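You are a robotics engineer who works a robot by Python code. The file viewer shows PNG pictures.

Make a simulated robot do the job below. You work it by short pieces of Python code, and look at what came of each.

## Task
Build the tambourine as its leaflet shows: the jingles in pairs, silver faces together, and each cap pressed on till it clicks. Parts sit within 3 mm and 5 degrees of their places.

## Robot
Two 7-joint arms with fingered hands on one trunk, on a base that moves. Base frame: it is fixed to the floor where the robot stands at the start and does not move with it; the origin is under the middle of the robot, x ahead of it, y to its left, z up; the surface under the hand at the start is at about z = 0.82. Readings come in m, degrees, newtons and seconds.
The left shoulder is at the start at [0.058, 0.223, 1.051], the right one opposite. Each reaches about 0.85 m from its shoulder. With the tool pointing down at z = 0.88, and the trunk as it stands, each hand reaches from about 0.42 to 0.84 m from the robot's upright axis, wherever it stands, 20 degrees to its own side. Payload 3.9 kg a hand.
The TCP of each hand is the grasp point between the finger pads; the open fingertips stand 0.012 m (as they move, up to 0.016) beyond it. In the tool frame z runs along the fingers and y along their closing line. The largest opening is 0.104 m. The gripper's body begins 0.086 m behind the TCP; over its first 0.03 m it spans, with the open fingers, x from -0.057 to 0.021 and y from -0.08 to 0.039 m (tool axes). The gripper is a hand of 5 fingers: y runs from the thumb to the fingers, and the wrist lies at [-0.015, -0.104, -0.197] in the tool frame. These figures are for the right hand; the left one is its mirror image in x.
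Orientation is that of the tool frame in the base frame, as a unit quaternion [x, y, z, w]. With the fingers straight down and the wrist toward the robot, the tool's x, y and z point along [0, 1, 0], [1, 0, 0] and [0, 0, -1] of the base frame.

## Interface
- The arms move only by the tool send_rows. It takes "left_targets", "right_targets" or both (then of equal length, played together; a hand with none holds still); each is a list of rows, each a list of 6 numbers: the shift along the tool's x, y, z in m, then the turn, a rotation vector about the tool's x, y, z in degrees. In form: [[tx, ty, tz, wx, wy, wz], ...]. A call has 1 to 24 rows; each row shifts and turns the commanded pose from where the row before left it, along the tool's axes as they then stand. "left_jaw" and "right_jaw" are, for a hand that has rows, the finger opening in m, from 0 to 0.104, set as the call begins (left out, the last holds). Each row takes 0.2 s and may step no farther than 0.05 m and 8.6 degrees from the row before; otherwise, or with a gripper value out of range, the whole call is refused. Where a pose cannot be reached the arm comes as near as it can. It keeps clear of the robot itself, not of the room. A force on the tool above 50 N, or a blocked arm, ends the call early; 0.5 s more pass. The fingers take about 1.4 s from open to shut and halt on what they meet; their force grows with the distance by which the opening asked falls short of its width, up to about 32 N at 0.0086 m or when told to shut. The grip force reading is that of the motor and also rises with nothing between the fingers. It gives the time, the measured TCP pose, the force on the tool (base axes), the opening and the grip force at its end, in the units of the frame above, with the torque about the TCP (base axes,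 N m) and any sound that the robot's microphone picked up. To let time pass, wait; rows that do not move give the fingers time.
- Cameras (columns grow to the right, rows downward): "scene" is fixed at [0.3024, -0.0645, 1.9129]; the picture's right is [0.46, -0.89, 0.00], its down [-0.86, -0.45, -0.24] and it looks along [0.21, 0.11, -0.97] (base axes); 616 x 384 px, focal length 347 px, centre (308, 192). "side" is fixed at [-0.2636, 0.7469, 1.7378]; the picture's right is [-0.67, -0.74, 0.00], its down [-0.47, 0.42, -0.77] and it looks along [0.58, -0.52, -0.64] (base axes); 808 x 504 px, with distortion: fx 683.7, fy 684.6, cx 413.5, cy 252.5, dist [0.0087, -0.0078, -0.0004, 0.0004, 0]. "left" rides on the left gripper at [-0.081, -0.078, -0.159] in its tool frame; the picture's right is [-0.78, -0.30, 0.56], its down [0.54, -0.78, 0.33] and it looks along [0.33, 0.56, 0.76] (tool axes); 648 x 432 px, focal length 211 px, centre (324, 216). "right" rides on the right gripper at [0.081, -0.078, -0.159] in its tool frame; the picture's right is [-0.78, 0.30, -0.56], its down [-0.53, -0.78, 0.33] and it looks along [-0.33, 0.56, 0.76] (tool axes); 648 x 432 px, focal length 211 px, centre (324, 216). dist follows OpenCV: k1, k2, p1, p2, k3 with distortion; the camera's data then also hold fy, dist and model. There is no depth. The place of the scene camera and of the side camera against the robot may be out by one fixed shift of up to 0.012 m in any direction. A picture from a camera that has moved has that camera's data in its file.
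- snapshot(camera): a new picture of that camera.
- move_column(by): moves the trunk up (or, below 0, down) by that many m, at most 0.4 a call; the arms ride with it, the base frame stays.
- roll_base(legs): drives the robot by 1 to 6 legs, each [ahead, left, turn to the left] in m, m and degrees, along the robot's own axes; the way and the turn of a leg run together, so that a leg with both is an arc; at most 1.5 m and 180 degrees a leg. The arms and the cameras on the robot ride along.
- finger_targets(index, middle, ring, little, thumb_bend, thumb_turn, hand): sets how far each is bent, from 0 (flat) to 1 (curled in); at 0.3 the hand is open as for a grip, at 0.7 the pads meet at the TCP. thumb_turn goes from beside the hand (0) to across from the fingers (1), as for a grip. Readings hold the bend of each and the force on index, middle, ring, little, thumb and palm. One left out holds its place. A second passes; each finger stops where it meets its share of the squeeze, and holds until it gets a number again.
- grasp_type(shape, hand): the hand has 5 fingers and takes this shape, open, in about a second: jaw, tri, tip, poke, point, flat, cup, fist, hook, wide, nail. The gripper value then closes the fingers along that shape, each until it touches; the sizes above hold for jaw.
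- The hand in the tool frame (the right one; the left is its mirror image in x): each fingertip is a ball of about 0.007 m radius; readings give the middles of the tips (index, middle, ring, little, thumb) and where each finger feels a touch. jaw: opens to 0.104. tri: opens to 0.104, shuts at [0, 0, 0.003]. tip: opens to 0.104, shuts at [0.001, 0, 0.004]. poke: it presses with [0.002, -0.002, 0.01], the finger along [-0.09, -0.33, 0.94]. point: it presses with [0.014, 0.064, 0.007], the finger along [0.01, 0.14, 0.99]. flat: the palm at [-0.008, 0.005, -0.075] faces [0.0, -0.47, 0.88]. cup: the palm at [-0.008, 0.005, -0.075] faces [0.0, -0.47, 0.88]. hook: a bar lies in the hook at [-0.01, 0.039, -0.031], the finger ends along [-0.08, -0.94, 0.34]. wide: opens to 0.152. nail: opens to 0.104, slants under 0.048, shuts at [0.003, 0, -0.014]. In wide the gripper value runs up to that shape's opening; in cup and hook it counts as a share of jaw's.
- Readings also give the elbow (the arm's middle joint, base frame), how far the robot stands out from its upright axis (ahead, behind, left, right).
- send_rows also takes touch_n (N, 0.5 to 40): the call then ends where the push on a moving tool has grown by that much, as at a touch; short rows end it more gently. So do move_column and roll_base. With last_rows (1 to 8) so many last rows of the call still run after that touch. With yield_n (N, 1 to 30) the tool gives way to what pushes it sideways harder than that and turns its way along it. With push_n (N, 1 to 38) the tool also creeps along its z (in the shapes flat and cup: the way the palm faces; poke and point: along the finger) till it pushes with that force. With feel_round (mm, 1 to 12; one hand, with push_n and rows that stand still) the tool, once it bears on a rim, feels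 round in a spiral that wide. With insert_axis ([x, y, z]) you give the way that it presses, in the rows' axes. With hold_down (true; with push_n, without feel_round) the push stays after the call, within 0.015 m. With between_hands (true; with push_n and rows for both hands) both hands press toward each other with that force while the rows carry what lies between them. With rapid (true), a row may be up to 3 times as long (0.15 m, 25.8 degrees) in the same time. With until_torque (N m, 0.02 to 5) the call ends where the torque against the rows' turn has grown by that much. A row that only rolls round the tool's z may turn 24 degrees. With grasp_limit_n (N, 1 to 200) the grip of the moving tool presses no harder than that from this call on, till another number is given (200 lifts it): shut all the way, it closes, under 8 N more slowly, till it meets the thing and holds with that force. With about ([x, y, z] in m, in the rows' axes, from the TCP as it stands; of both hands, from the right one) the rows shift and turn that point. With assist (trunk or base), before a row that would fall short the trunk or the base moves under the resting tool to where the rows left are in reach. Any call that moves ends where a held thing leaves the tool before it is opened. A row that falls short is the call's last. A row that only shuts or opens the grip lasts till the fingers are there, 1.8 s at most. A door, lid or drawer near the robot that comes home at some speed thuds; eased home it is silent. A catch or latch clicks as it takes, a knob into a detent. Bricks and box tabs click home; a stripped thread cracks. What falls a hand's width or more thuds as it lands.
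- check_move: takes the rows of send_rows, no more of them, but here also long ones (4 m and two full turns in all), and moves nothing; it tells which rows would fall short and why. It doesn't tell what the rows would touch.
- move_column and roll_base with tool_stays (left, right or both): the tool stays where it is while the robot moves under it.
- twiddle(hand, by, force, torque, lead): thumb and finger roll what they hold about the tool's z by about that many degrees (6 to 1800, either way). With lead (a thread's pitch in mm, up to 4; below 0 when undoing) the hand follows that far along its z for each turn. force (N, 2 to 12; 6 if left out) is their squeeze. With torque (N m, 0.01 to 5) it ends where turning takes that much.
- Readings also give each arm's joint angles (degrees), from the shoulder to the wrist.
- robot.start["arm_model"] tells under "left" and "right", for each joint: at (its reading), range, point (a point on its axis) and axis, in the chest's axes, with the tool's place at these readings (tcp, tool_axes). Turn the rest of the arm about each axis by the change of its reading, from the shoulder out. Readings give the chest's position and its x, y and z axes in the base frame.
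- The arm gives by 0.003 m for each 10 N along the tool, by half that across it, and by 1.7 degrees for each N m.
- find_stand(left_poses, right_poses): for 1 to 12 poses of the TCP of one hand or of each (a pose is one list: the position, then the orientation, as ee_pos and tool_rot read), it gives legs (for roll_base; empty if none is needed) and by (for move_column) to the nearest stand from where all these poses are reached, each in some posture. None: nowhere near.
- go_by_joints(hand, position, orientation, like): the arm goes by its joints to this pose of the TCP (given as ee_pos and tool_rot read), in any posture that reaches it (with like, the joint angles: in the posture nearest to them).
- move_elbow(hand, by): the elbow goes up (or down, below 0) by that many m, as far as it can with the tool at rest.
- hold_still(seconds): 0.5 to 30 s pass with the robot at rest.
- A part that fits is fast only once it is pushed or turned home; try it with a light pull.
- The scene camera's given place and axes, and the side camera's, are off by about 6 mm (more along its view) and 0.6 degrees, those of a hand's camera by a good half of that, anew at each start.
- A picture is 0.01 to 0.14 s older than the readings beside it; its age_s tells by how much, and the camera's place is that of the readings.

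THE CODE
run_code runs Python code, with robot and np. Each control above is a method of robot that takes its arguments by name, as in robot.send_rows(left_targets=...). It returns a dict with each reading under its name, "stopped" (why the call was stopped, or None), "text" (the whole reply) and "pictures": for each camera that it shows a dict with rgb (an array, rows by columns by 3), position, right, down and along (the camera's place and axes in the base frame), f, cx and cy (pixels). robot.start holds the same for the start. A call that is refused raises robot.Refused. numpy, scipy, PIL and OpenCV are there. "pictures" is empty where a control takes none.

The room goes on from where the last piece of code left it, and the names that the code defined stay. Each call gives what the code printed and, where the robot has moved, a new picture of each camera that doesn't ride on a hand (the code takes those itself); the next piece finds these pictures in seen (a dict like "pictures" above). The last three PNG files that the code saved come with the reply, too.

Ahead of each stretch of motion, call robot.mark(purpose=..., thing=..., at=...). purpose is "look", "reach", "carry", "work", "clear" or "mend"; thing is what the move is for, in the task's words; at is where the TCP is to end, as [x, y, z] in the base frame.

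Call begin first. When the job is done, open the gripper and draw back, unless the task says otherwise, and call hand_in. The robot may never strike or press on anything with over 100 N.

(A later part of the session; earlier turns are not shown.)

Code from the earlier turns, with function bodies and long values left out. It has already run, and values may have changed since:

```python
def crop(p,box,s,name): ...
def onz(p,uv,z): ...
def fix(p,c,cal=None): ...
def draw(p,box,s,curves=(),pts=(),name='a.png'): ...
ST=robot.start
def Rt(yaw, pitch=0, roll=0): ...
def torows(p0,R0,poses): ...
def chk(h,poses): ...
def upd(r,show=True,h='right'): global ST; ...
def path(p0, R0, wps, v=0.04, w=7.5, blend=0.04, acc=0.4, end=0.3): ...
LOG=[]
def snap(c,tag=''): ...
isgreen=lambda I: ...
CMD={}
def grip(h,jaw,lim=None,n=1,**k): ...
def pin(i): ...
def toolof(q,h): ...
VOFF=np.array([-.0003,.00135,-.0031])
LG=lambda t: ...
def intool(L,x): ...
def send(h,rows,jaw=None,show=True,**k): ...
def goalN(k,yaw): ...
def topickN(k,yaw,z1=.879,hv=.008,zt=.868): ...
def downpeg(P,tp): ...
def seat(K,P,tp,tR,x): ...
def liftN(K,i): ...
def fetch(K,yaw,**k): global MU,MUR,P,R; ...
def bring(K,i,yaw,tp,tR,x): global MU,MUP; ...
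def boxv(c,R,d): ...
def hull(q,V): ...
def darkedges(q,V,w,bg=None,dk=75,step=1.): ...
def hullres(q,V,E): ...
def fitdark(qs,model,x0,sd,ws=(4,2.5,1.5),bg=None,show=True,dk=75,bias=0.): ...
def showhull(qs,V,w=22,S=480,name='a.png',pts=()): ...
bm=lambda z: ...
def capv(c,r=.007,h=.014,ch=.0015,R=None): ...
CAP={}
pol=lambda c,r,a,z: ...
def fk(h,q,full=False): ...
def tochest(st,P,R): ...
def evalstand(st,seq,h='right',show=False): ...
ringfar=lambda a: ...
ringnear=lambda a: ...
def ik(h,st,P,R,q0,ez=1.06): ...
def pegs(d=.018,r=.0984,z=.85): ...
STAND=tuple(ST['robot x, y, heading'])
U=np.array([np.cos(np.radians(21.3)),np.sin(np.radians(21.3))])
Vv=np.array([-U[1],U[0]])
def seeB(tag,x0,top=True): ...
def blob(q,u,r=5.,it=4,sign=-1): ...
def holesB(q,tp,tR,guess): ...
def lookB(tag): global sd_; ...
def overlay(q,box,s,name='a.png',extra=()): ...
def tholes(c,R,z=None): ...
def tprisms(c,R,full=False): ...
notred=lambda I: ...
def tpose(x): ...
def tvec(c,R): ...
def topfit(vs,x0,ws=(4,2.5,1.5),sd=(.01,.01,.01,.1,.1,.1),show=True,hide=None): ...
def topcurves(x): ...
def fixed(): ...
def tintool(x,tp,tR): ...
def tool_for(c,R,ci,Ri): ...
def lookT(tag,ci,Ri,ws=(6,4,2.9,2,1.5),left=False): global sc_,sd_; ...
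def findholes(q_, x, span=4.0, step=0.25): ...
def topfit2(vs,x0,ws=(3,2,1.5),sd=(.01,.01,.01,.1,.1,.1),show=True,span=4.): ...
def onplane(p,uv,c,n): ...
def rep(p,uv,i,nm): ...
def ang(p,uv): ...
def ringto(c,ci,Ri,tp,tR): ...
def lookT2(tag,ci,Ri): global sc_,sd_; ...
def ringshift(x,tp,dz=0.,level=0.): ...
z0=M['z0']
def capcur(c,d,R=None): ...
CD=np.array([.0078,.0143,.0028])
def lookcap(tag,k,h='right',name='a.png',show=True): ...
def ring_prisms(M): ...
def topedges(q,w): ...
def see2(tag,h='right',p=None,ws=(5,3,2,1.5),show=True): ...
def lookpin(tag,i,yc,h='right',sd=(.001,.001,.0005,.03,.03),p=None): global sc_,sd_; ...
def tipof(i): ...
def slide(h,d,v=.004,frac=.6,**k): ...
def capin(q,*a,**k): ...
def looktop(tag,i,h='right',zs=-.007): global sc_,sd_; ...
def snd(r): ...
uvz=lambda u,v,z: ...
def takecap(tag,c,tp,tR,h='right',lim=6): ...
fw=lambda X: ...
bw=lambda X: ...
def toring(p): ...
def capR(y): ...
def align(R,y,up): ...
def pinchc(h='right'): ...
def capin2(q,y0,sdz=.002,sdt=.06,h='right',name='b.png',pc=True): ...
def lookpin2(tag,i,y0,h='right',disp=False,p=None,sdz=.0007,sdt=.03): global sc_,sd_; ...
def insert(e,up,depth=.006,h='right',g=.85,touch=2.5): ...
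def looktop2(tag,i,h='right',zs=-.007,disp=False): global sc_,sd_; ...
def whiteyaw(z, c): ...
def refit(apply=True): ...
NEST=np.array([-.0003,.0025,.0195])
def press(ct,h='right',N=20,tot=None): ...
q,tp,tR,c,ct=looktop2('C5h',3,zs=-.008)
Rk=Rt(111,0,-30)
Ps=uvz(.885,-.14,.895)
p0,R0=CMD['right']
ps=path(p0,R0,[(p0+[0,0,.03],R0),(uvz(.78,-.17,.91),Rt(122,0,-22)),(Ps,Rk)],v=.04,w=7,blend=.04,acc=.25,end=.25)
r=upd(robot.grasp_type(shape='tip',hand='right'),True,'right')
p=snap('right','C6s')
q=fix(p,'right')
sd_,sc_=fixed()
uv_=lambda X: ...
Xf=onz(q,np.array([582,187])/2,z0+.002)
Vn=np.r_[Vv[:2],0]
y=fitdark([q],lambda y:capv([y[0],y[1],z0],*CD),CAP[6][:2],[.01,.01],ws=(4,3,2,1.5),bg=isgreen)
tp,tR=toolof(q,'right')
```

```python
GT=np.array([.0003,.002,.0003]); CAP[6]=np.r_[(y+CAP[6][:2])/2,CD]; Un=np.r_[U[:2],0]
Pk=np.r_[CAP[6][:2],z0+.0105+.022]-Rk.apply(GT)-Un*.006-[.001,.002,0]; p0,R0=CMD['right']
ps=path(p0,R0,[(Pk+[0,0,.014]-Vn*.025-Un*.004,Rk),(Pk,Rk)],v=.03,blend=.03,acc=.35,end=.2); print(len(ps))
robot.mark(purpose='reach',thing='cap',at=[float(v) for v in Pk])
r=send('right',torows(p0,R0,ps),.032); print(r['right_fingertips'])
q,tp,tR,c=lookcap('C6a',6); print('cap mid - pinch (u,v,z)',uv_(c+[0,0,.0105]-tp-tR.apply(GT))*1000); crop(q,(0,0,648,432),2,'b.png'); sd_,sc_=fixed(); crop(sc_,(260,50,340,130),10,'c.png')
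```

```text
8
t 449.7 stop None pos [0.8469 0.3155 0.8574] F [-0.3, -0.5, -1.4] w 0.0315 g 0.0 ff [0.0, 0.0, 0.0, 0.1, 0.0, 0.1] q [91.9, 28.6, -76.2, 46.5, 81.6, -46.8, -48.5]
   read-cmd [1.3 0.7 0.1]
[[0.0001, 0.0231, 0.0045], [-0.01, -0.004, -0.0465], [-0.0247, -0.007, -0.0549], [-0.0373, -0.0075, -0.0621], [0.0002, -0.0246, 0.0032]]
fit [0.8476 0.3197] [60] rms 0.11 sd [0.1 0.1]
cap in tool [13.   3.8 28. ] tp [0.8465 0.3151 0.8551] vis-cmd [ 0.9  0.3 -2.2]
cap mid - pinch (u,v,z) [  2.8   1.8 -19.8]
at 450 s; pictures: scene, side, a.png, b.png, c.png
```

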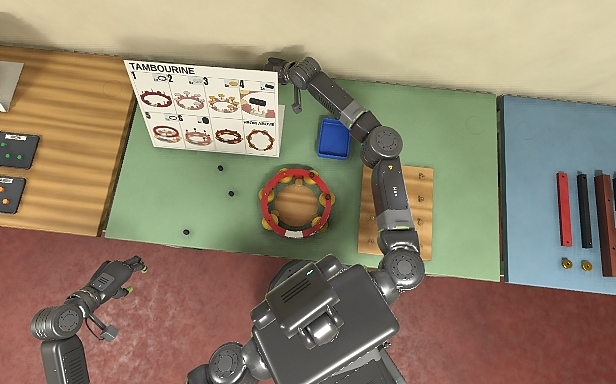

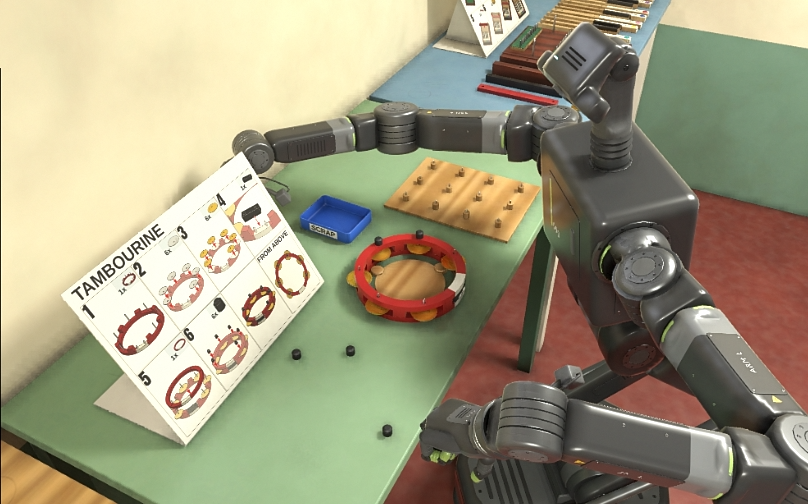

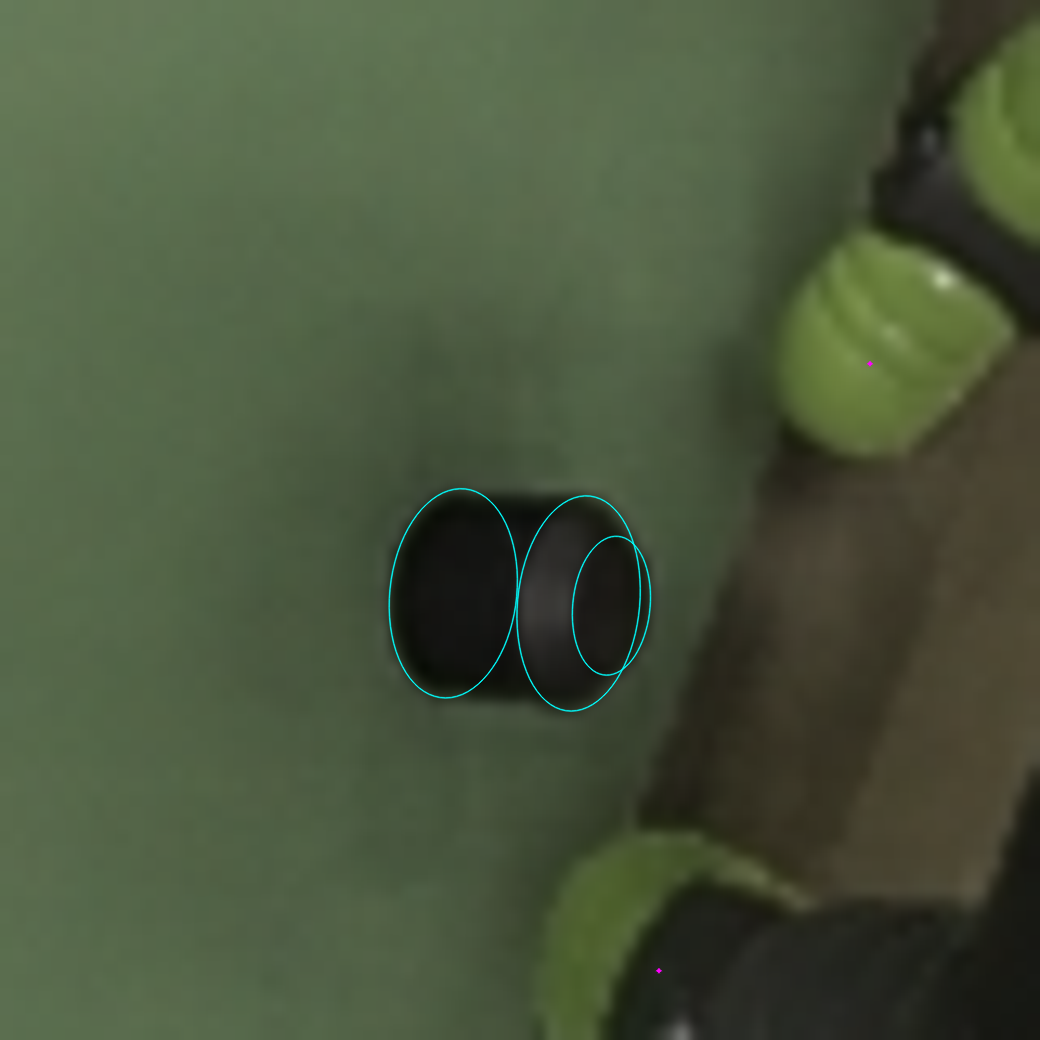

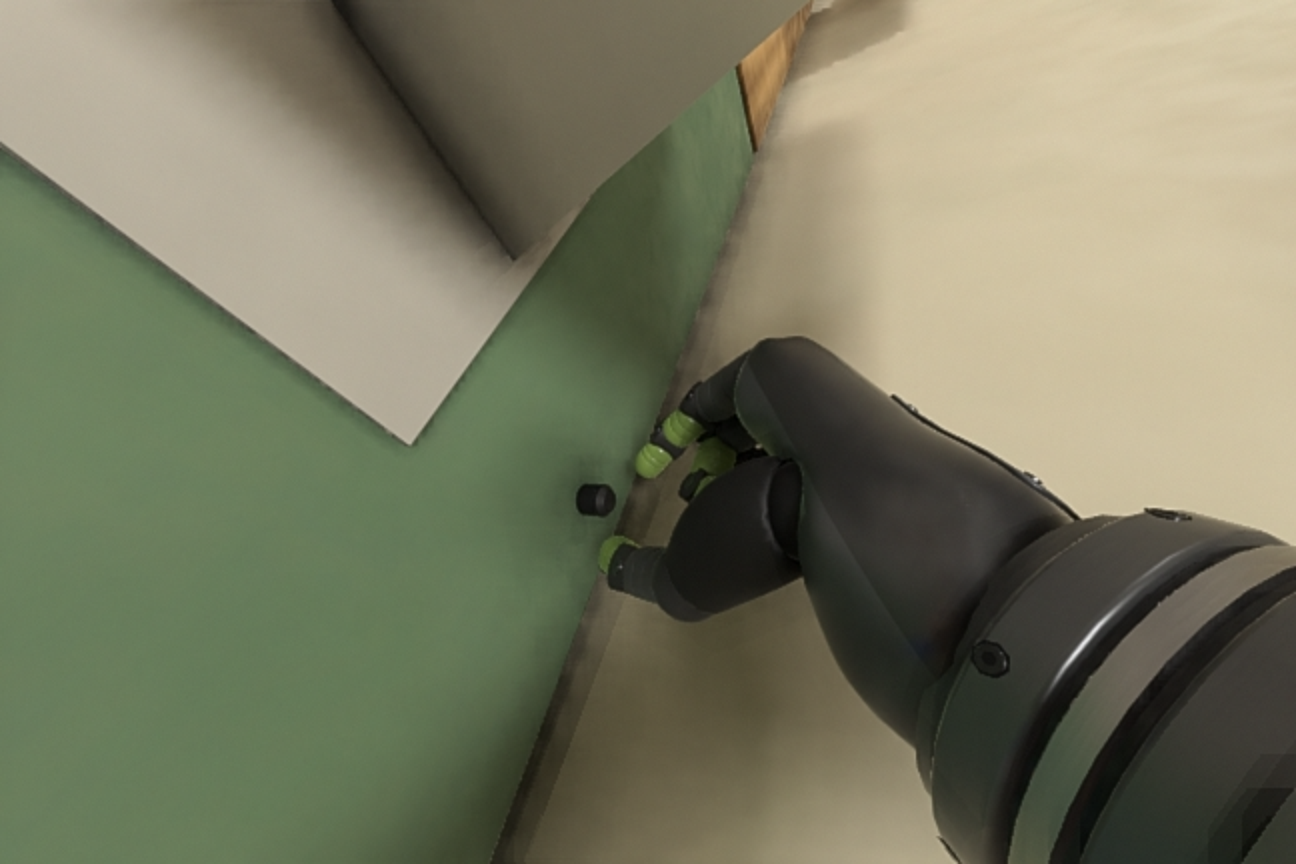

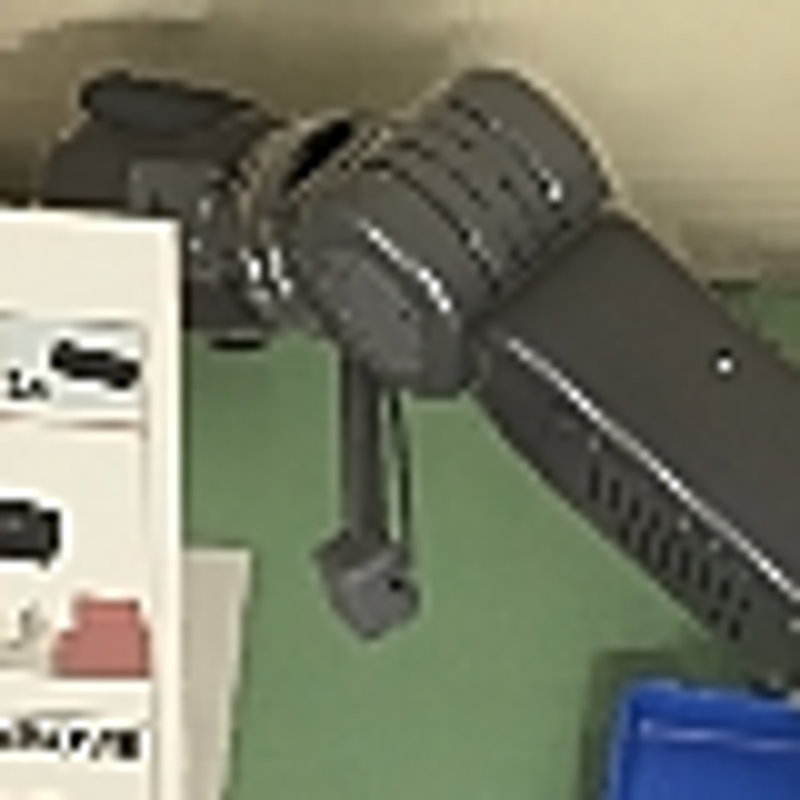

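```python
def capdepth(q,c):
    y=fitdark([q],lambda y:capv(y,*CD),c,[.01,.01,.01],ws=(2,1.5),bg=isgreen,show=False); return y
for t,k in(('C4a',4),('C4b',4),('C5a',5),('C5b',5),('C6s',6),('C6a',6)):
    z=fix(LG(t)['p'],'right'); cc=np.r_[fitdark([z],lambda y:capv([y[0],y[1],z0],*CD),CAP[k][:2],[.01,.01],ws=(5,3,2,1.5),bg=isgreen,show=False),z0]
    print(t,'by size dz',round((capdepth(z,cc)[2]-z0)*1000,1),'cam z - read z',round((toolof(z,'right')[0][2]-LG(t)['pose'][0][2])*1000,1))
d=Un*.0043+Vn*.0023+[0,0,-.0212]; robot.mark(purpose='reach',thing='cap',at=[float(v) for v in CMD['right'][0]+d])
r=slide('right',d,v=.0045,frac=.5,touch_n=3)
q,tp,tR,c=lookcap('C6b',6); print('cap mid - pinch (u,v,z)',uv_(c+[0,0,.0105]-tp-tR.apply(GT))*1000,'by size dz',(capdepth(q,c)[2]-z0)*1000,r.get('right_touch'))
```

```text
C4a by size dz 1.6 cam z - read z 1.6
C4b by size dz -0.9 cam z - read z -0.6
C5a by size dz 0.3 cam z - read z 1.2
C5b by size dz -1.2 cam z - read z 0.4
C6s by size dz -3.1 cam z - read z 0.3
C6a by size dz -2.3 cam z - read z -2.3
t 451.8 stop None pos [0.8496 0.3161 0.8341] F [0.6, 0.0, -0.4] w 0.0315 g 0.1 ff [0.0, 0.0, 0.0, 0.0, 0.0, 0.0] q [89.9, 27.1, -75.3, 43.2, 82.1, -45.0, -51.4]
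   read-cmd [ 0.8 -2.4 -2. ]
fit [0.8486 0.3196] [58] rms 0.14 sd [0.1 0.1]
cap in tool [6.  3.3 7.8] tp [0.851  0.3171 0.8342] vis-cmd [ 2.2 -1.4 -1.9]
cap mid - pinch (u,v,z) [-1.2  1.2  1.1] by size dz -1.7586752308506037 None
at 452 s; pictures: scene, side, a.png
```

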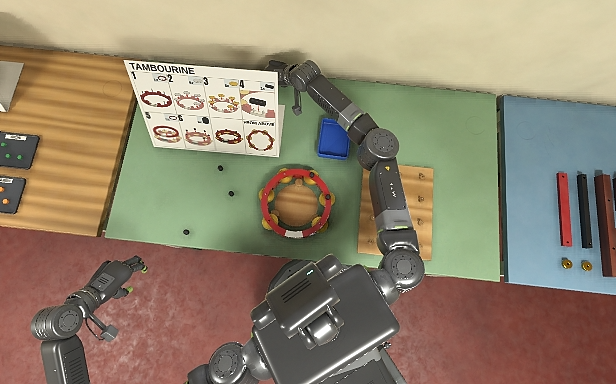

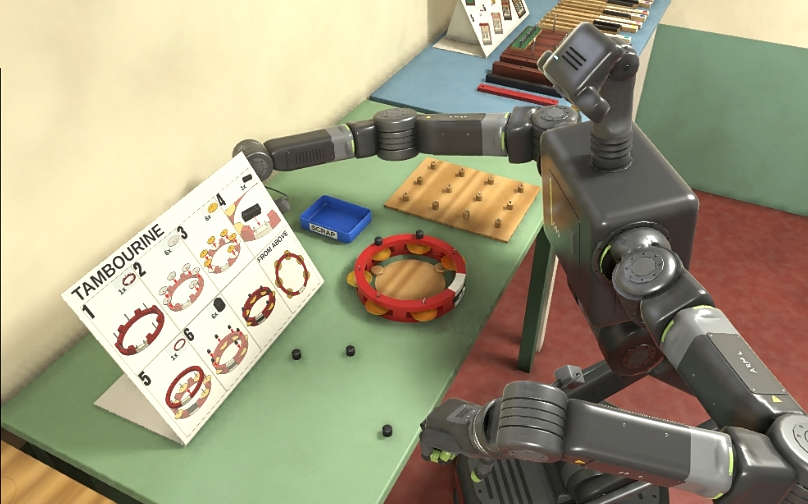

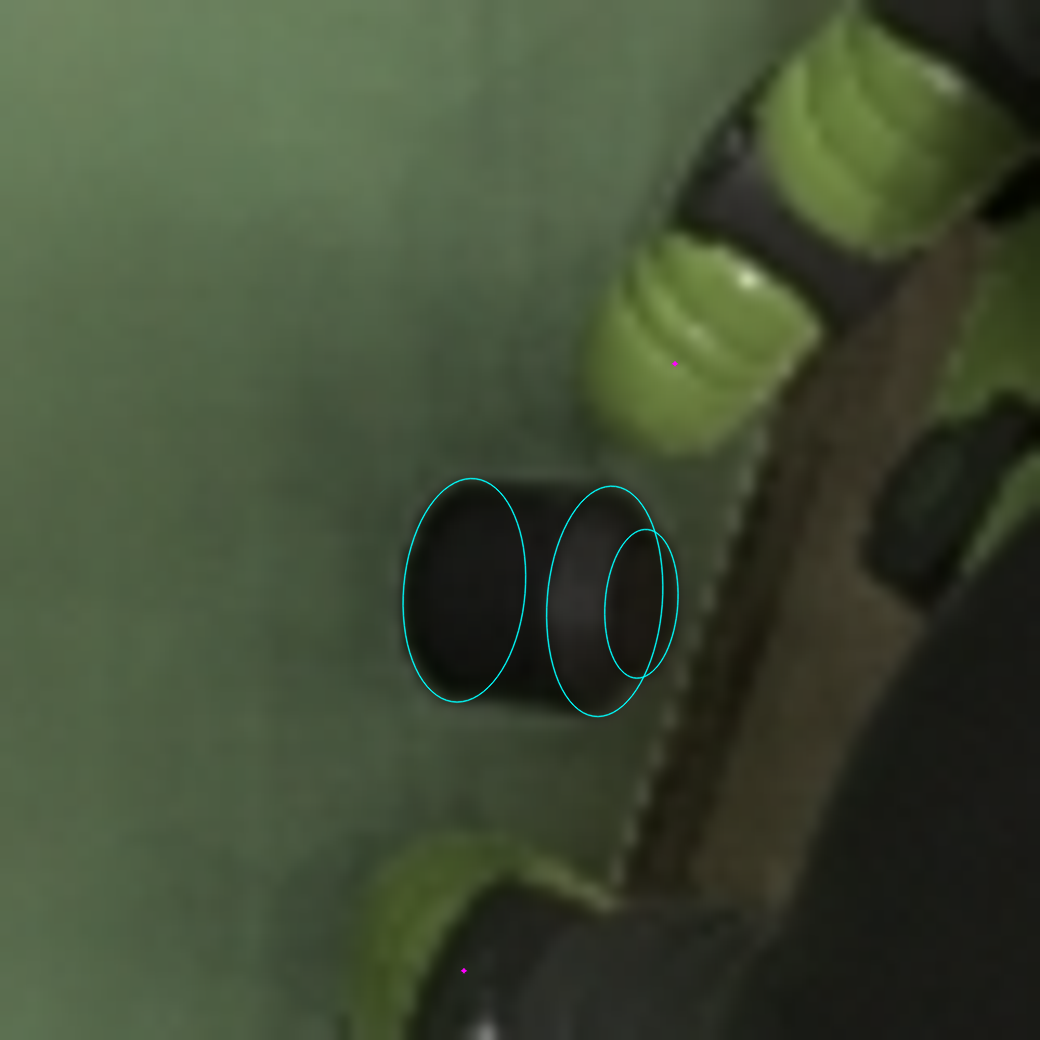

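```python
p0,R0=CMD['right']; d=Un*.0003+Vn*.0018+[0,0,-.0003]; robot.mark(purpose='reach',thing='cap',at=[float(v) for v in p0+d])
r=send('right',torows(p0,R0,[(p0+d,R0)]),.024)
q,tp,tR,c=lookcap('C6c',6); cs=capdepth(q,c); print('cap mid - pinch (u,v,z)',uv_(c+[0,0,.0105]-tp-tR.apply(GT))*1000,'by size dz',(cs[2]-z0)*1000,r['right_fingertips'])
r=grip('right',0.,5); p=snap('right','C6d'); q=fix(p,'right'); z=dict(q); z['rgb']=(255*(q['rgb']/255.)**.55).astype(np.uint8); crop(z,(280,210,350,280),14,'b.png')
```

```text
t 452.4 stop None pos [0.8489 0.3203 0.8348] F [0.4, -0.2, -0.3] w 0.0265 g 4.3 ff [0.0, 0.0, 0.1, 0.0, 0.0, 0.1] q [89.9, 26.7, -75.2, 42.5, 82.3, -45.0, -51.7]
   read-cmd [ 0.5  0.  -1. ]
fit [0.8493 0.3198] [57] rms 0.19 sd [0.1 0.1]
cap in tool [6.2 1.3 7.4] tp [0.8513 0.3192 0.8338] vis-cmd [ 2.9 -1.1 -2. ]
cap mid - pinch (u,v,z) [-1.5 -0.7  1.5] by size dz -1.7514051609999193 [[0.0008, 0.0188, 0.0036], [-0.0094, -0.0036, -0.048], [-0.0249, -0.0068, -0.0556], [-0.0358, -0.0081, -0.0627], [0.0008, -0.0181, 0.0036]]
t 453.8 stop None pos [0.8491 0.32   0.8347] F [-0.3, 0.1, 0.4] w 0.0098 g 5.3 ff [5.7, 0.1, 0.1, 0.0, 5.6, 0.0] q [89.9, 26.7, -75.2, 42.6, 82.2, -45.0, -51.7]
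   read-cmd [ 0.7 -0.3 -1.1]
   tips [0.0012, 0.0123, 0.0034] [-0.0089, -0.0027, -0.0523] [-0.0003, -0.0147, 0.0029] [('right_touch', [[0.0013, 0.0066, 0.0039], None, None, None, [-0.0007, -0.0089, 0.0028]])]
at 454 s; pictures: scene, side, a.png, b.png
```

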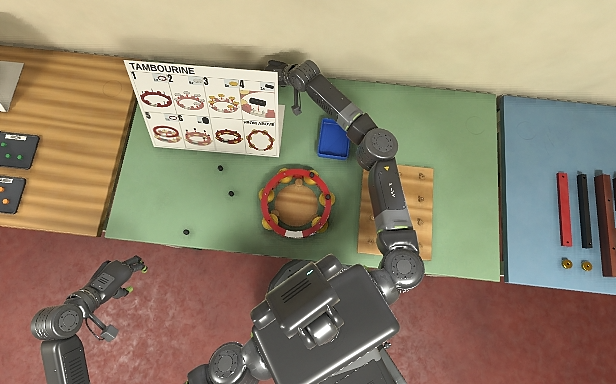

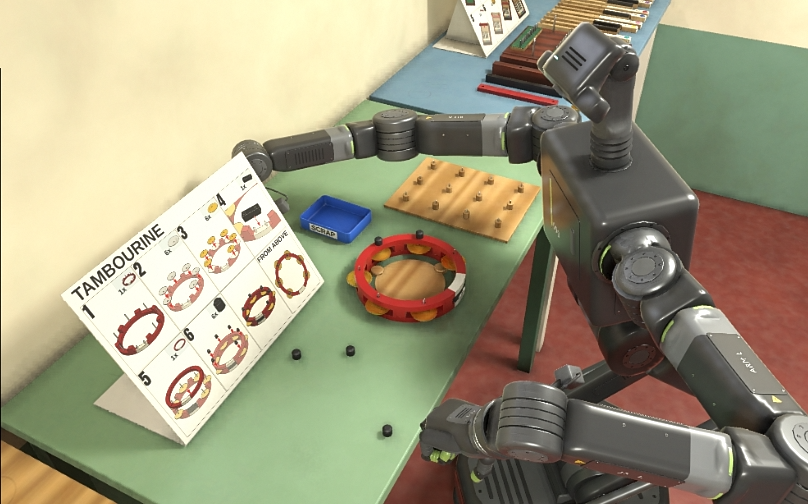

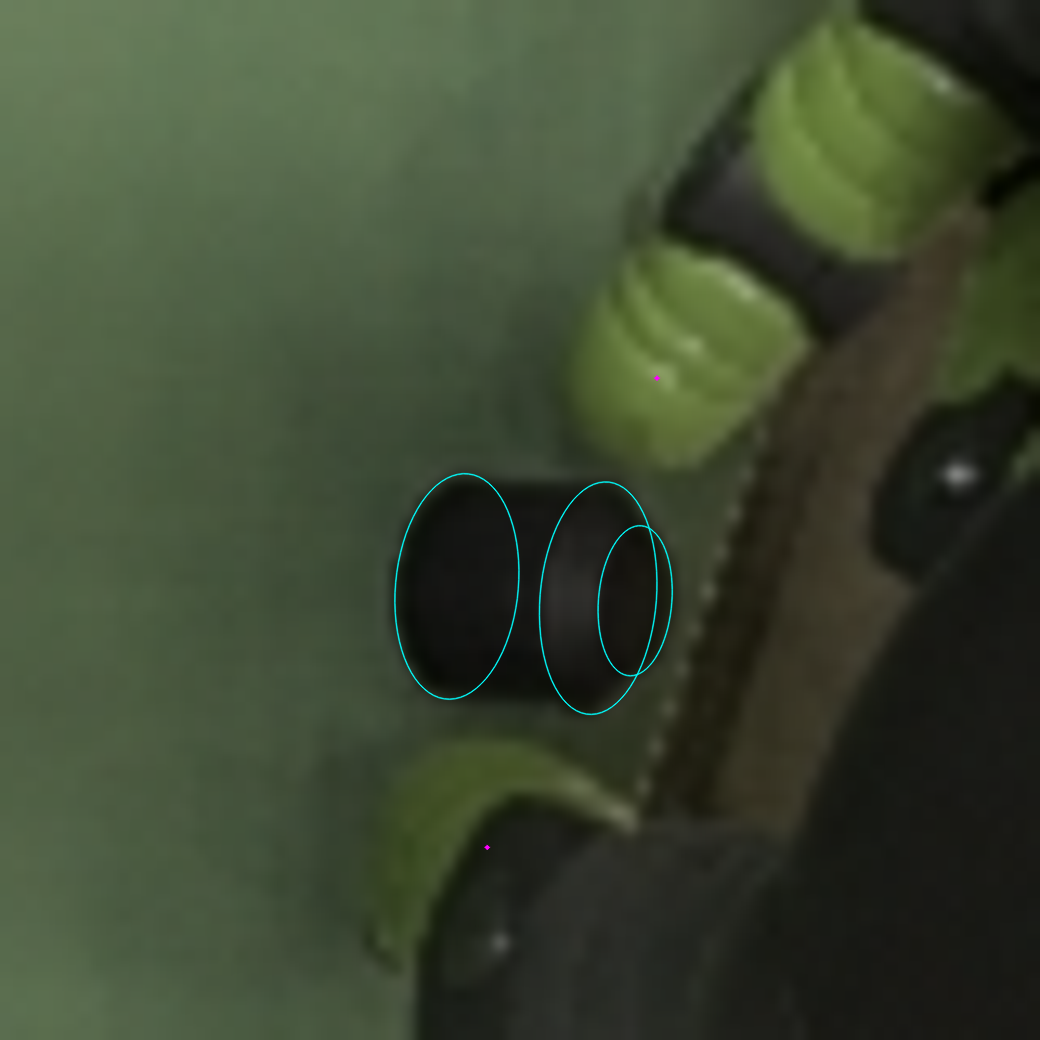

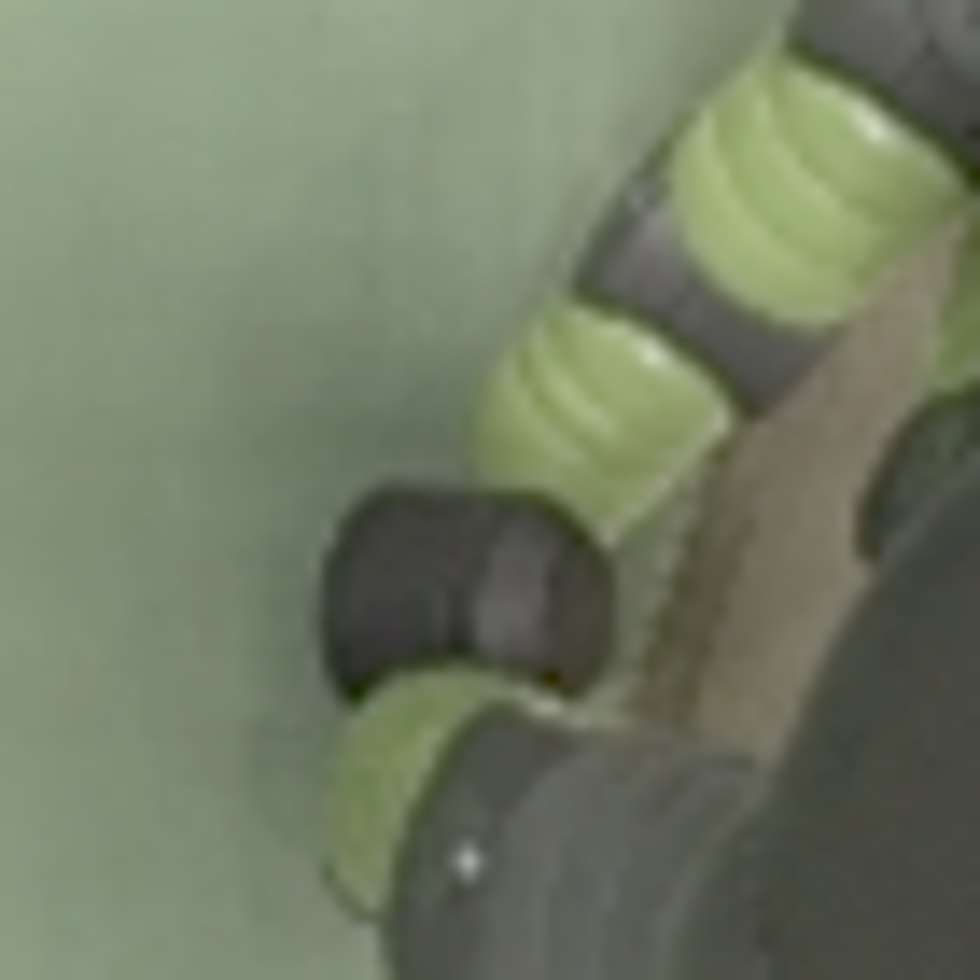

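```python
_pinchc=pinchc
def pinchc(h='right'):
    if ST[h+'_shape']!='tip': return _pinchc(h)
    t=np.array(ST[h+'_fingertips'])[[0,4]]; return t.mean(0)+VOFF+[0,.0012,0]
def tiltof(tR):
    n=tR.inv().apply([0,0,1]); v=np.cross([0,0,-1],n); return (v/np.linalg.norm(v)*np.arcsin(np.linalg.norm(v)))[:2]
tp,tR=toolof(q,'right'); y_pick,_,_=capin2(q,np.r_[.0054,.002,.0088,tiltof(tR)],sdz=.001,sdt=.03); print(np.degrees(tiltof(tR)))
up=np.array([0,0,1.]); Rp=align(Rt(160,0,-30),y_pick,up); Pp=tipof(4)+[0,0,.011]-Rp.apply(y_pick[:3])-[.002,-.001,0]; p0,R0=CMD['right']
ps=path(p0,R0,[(p0+[0,0,.025]-Un*.008,R0),(uvz(.86,-.15,.91),R0),(uvz(.62,-.135,.92),Rt(150,0,-30)),(Pp+[0,0,.012],Rp),(Pp,Rp)],v=.04,w=7,blend=.05,acc=.2,end=.2); print(len(ps),chk('right',ps)[:25])
print([np.round([p_[:2]@U[:2],p_[:2]@Vv[:2],p_[2],np.degrees(np.arctan2(*R_.apply([0,1,0])[1::-1]))],3).tolist() for p_,R_ in ps]); print(uv_(Pp))
print('camera',[uv_(p_+R_.apply([.081,-.078,-.159])).tolist() for p_,R_ in ps[::3]])
```

```text
cap in tool [5.1 0.1 9.2] tilt [ 0.5 29.2] 42 rms 0.13 pinch [0.2 1.4 0.1] sd [0.3 0.3 0.4 1.4 1.4]
[-0.0731 30.0833]
17 every row is in reach
rig
[[0.904, -0.01, 0.843, 111.0], [0.9, -0.012, 0.857, 111.0], [0.893, -0.03, 0.868, 111.0], [0.885, -0.058, 0.878, 111.0], [0.876, -0.093, 0.89, 111.0], [0.862, -0.126, 0.902, 111.0], [0.834, -0.145, 0.91, 114.705], [0.797, -0.146, 0.913, 121.158], [0.759, -0.144, 0.914, 127.344], [0.721, -0.141, 0.916, 133.53], [0.683, -0.139, 0.917, 139.716], [0.645, -0.135, 0.919, 145.969], [0.61, -0.121, 0.917, 151.925], [0.588, -0.101, 0.912, 155.708], [0.572, -0.085, 0.909, 158.463], [0.563, -0.076, 0.902, 159.997], [0.563, -0.076, 0.895, 159.997]]
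[ 0.5632 -0.0758  0.8945]
camera [[0.7544, -0.087, 0.9402], [0.7353, -0.1354, 0.975], [0.6897, -0.2317, 1.0071], [0.6123, -0.2702, 1.013], [0.5478, -0.2776, 1.0141], [0.5246, -0.2394, 1.0007]]
at 454 s; pictures: scene, side, b.png
```

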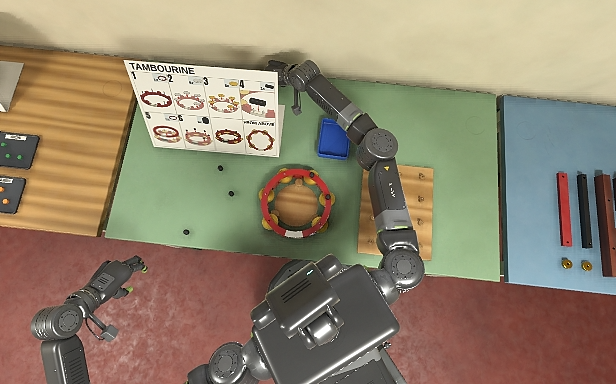

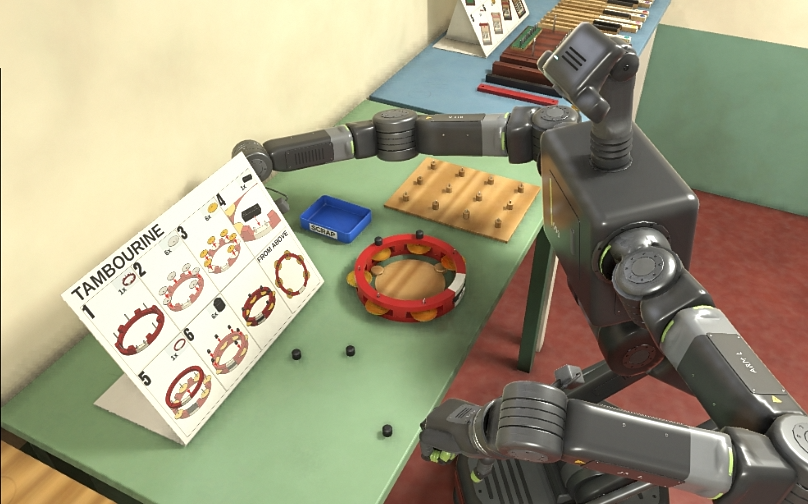

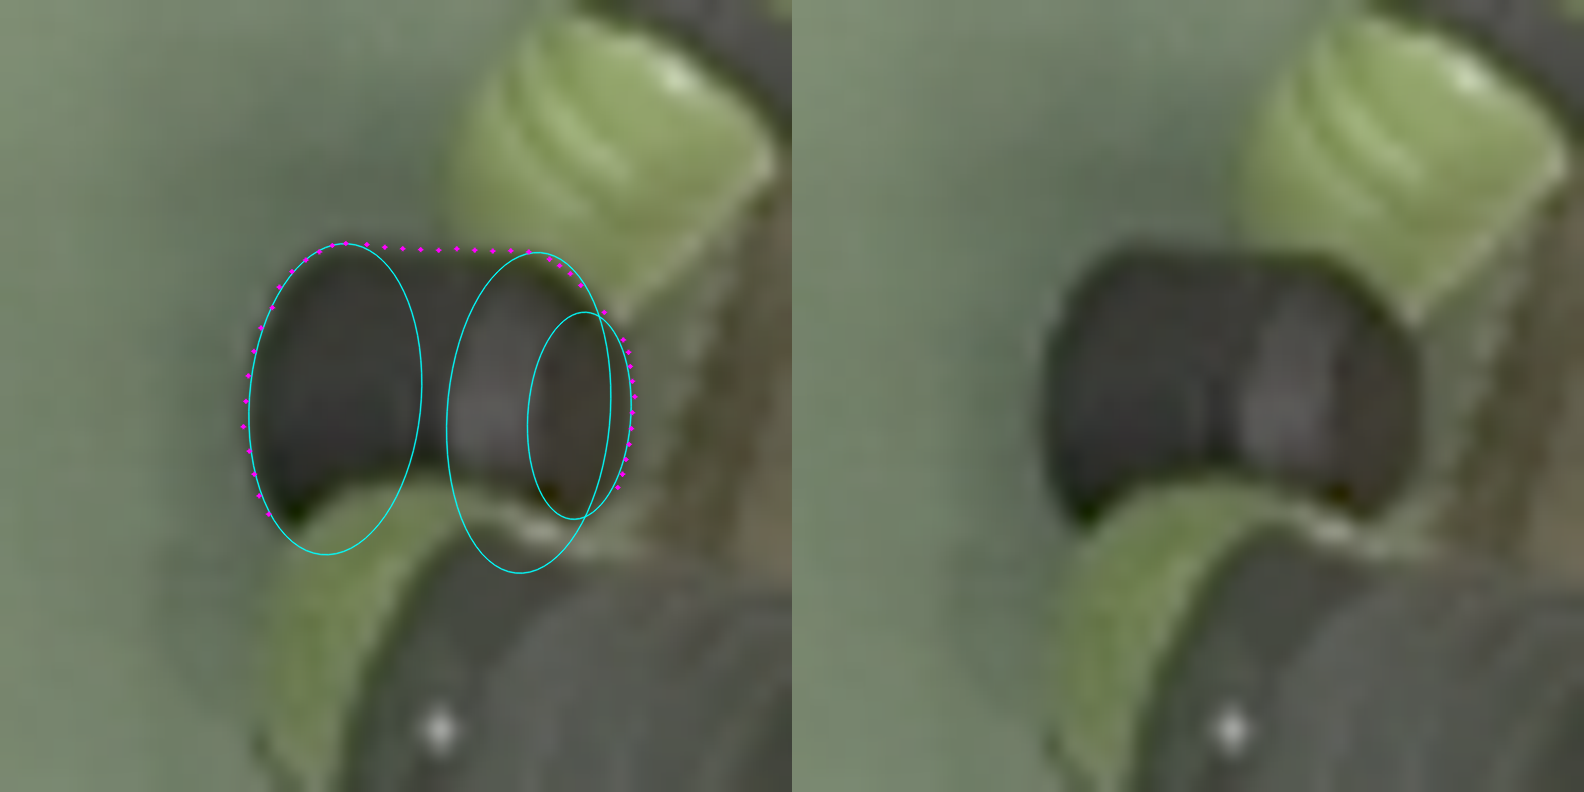

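```python
robot.mark(purpose='carry',thing='cap',at=[float(v) for v in Pp])
r=send('right',torows(p0,R0,ps)); snd(r); sd_,sc_=fixed(); refit()
q,tp,tR,yc,c,R,e=lookpin2('C6e',4,y_pick,sdt=.06)
draw(q,(120,60,480,380),3.5,[np.array([tipof(i),tipof(i)-[0,0,.009]]) for i in range(1,7)]+capcur(tipof(2)-[0,0,.0087],CD)+capcur(tipof(3)-[0,0,.0087],CD),[LOG[-1]['T'][:,3:5]],name='b.png');
```

```text
t 457.7 stop None pos [0.5495 0.1322 0.8955] F [0.3, 0.0, 0.1] w 0.0077 g 3.7 ff [5.1, 0.0, 0.1, 0.1, 5.3, 0.0] q [90.0, 56.9, -75.5, 119.7, 96.4, -52.6, -52.8]
   read-cmd [-2.8 -1.8  1. ]
   SOUND: []
ring [0.4893 0.0567 0.8526] tilt [0.02 0.12] shift [-0.3 -0. ] white yaw side/scene [-155.86 -155.76] model -155.89
see2 278 72 rms 0.19 shift [0.1 1.5 0.3] turn [-0.1   0.21 -0.09]
cap in tool [5.  0.8 9.8] tilt [ 1.8 29.3] 41 rms 0.28 pinch [0.2 1.4 1.4] sd [0.3 0.4 0.4 2.2 2.2]
cap-tip [-2.4  2.7 11.5] axis [-0.022  0.004  1.   ] vis-cmd [-0.3  1.   0.9] [[0.0, 0.0115, 0.0055], [-0.008, -0.0023, -0.0562]] [0.0009, -0.0139, 0.0034]
at 458 s; pictures: scene, side, a.png, b.png
```

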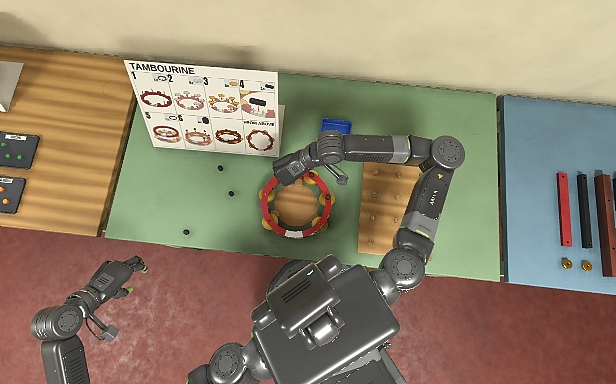

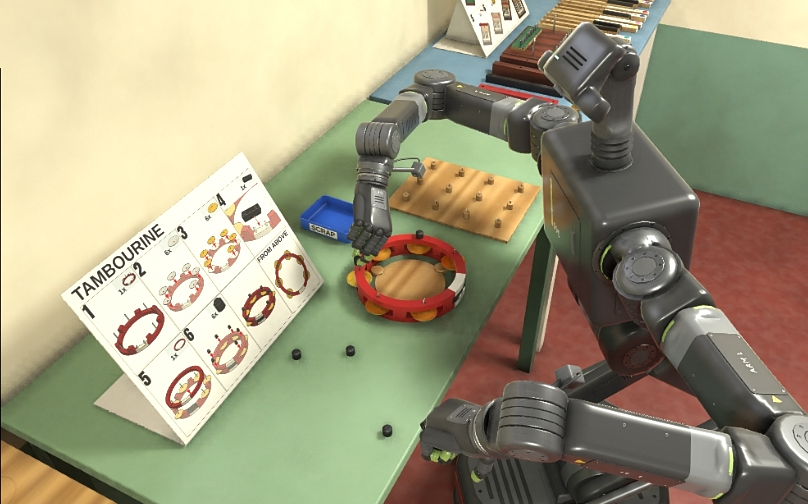

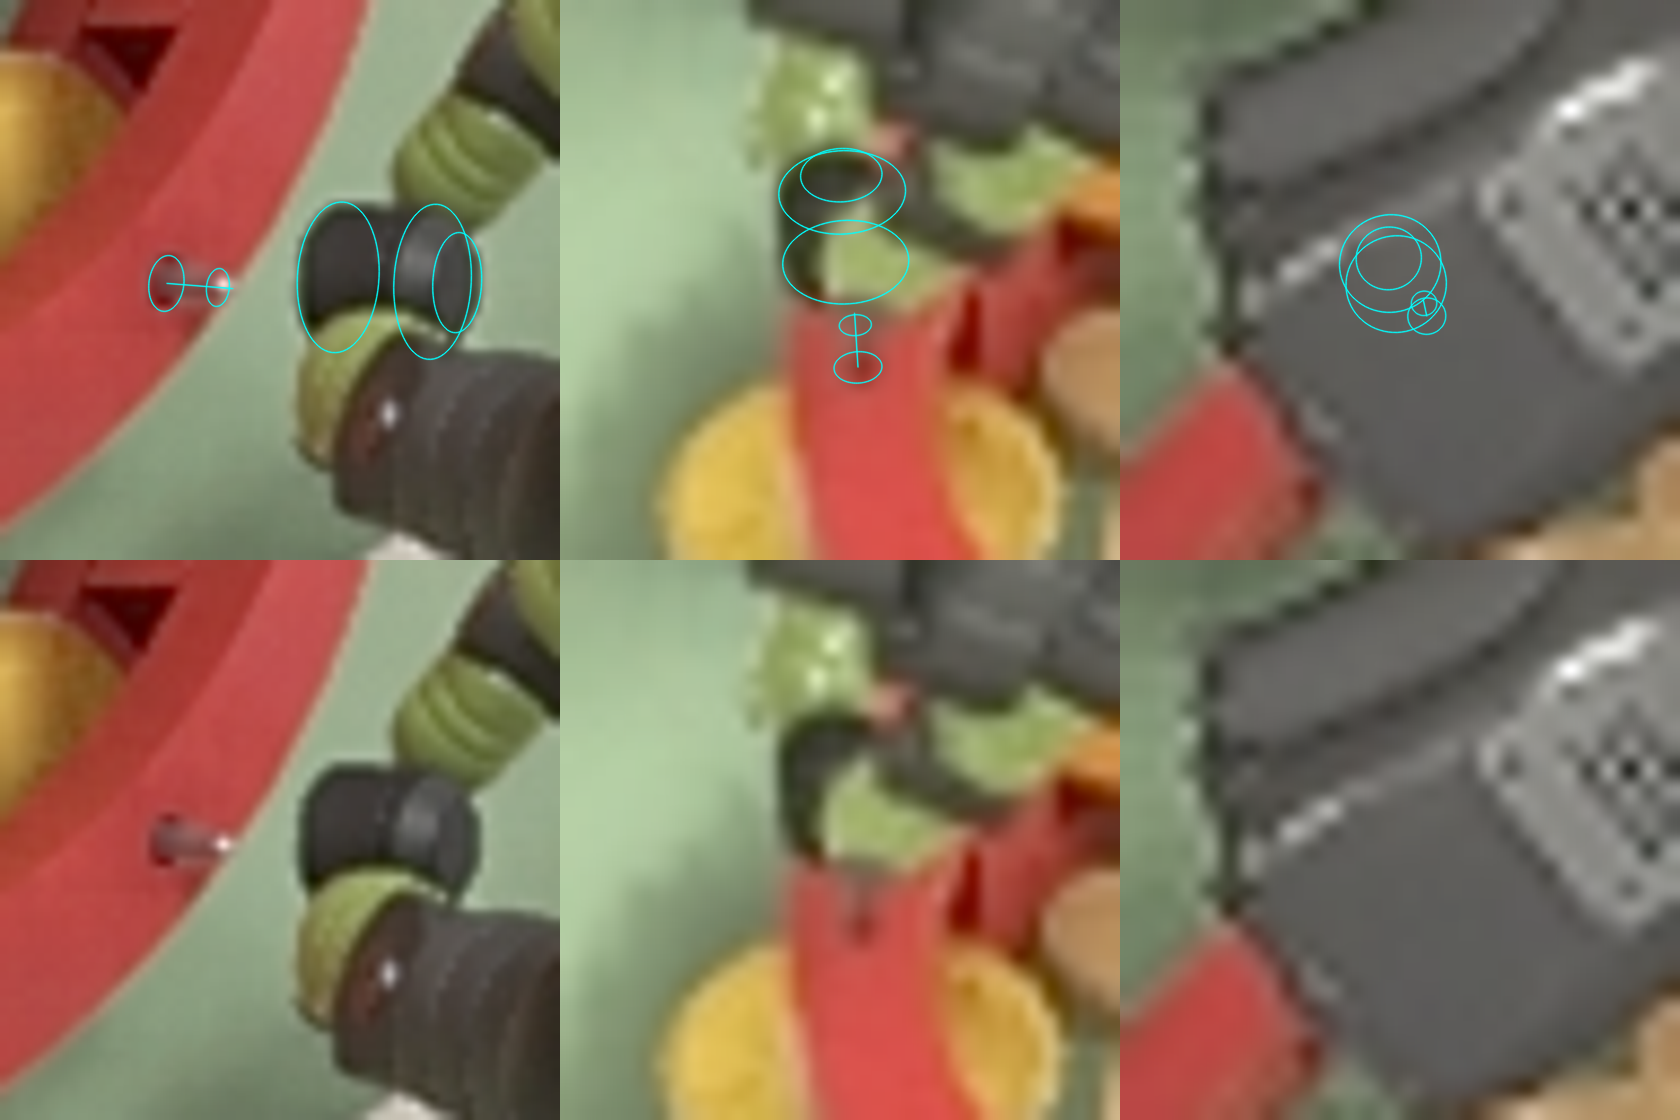

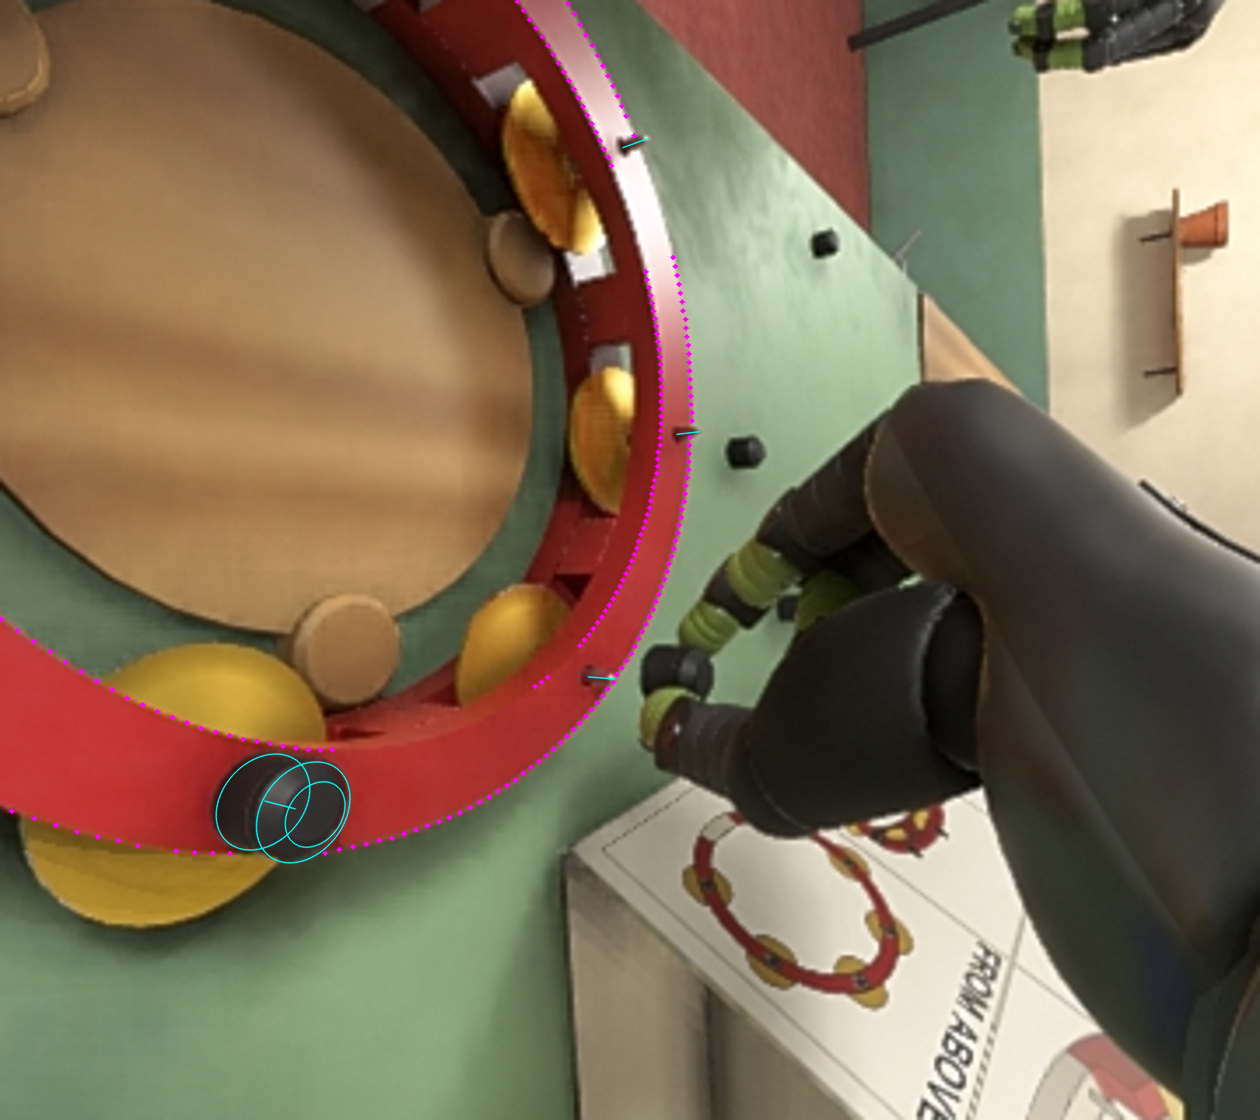

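```python
d=-e*[.8,.8,1]+up*.003; robot.mark(purpose='carry',thing='cap',at=[float(v) for v in CMD['right'][0]+d])
r=slide('right',d,touch_n=3); y_pick=yc
q,tp,tR,yc,c,R,e=lookpin2('C6f',4,y_pick,sdt=.04)
```

```text
t 458.8 stop None pos [0.5534 0.1319 0.8842] F [-0.8, -0.2, -0.4] w 0.0088 g 2.7 ff [3.7, 0.0, 0.0, 0.1, 3.8, 0.1] q [88.6, 57.6, -75.8, 119.7, 95.9, -51.6, -54.0]
   read-cmd [-0.9  0.1 -1.9]
see2 271 66 rms 0.2 shift [-0.2  1.5 -0.2] turn [-0.12  0.05 -0.13]
cap in tool [5.1 0.5 9.5] tilt [ 2.4 27.9] 39 rms 0.33 pinch [1.  1.7 0.5] sd [0.3 0.4 0.4 1.9 1.8]
cap-tip [1.7 0.6 1.6] axis [-0.042 -0.016  0.999] vis-cmd [ 1.8  1.4 -0.7] [[0.0016, 0.0122, 0.0038], [-0.0077, -0.0042, -0.0552]] [0.0009, -0.0139, 0.0034]
at 459 s; pictures: scene, side, a.png
```

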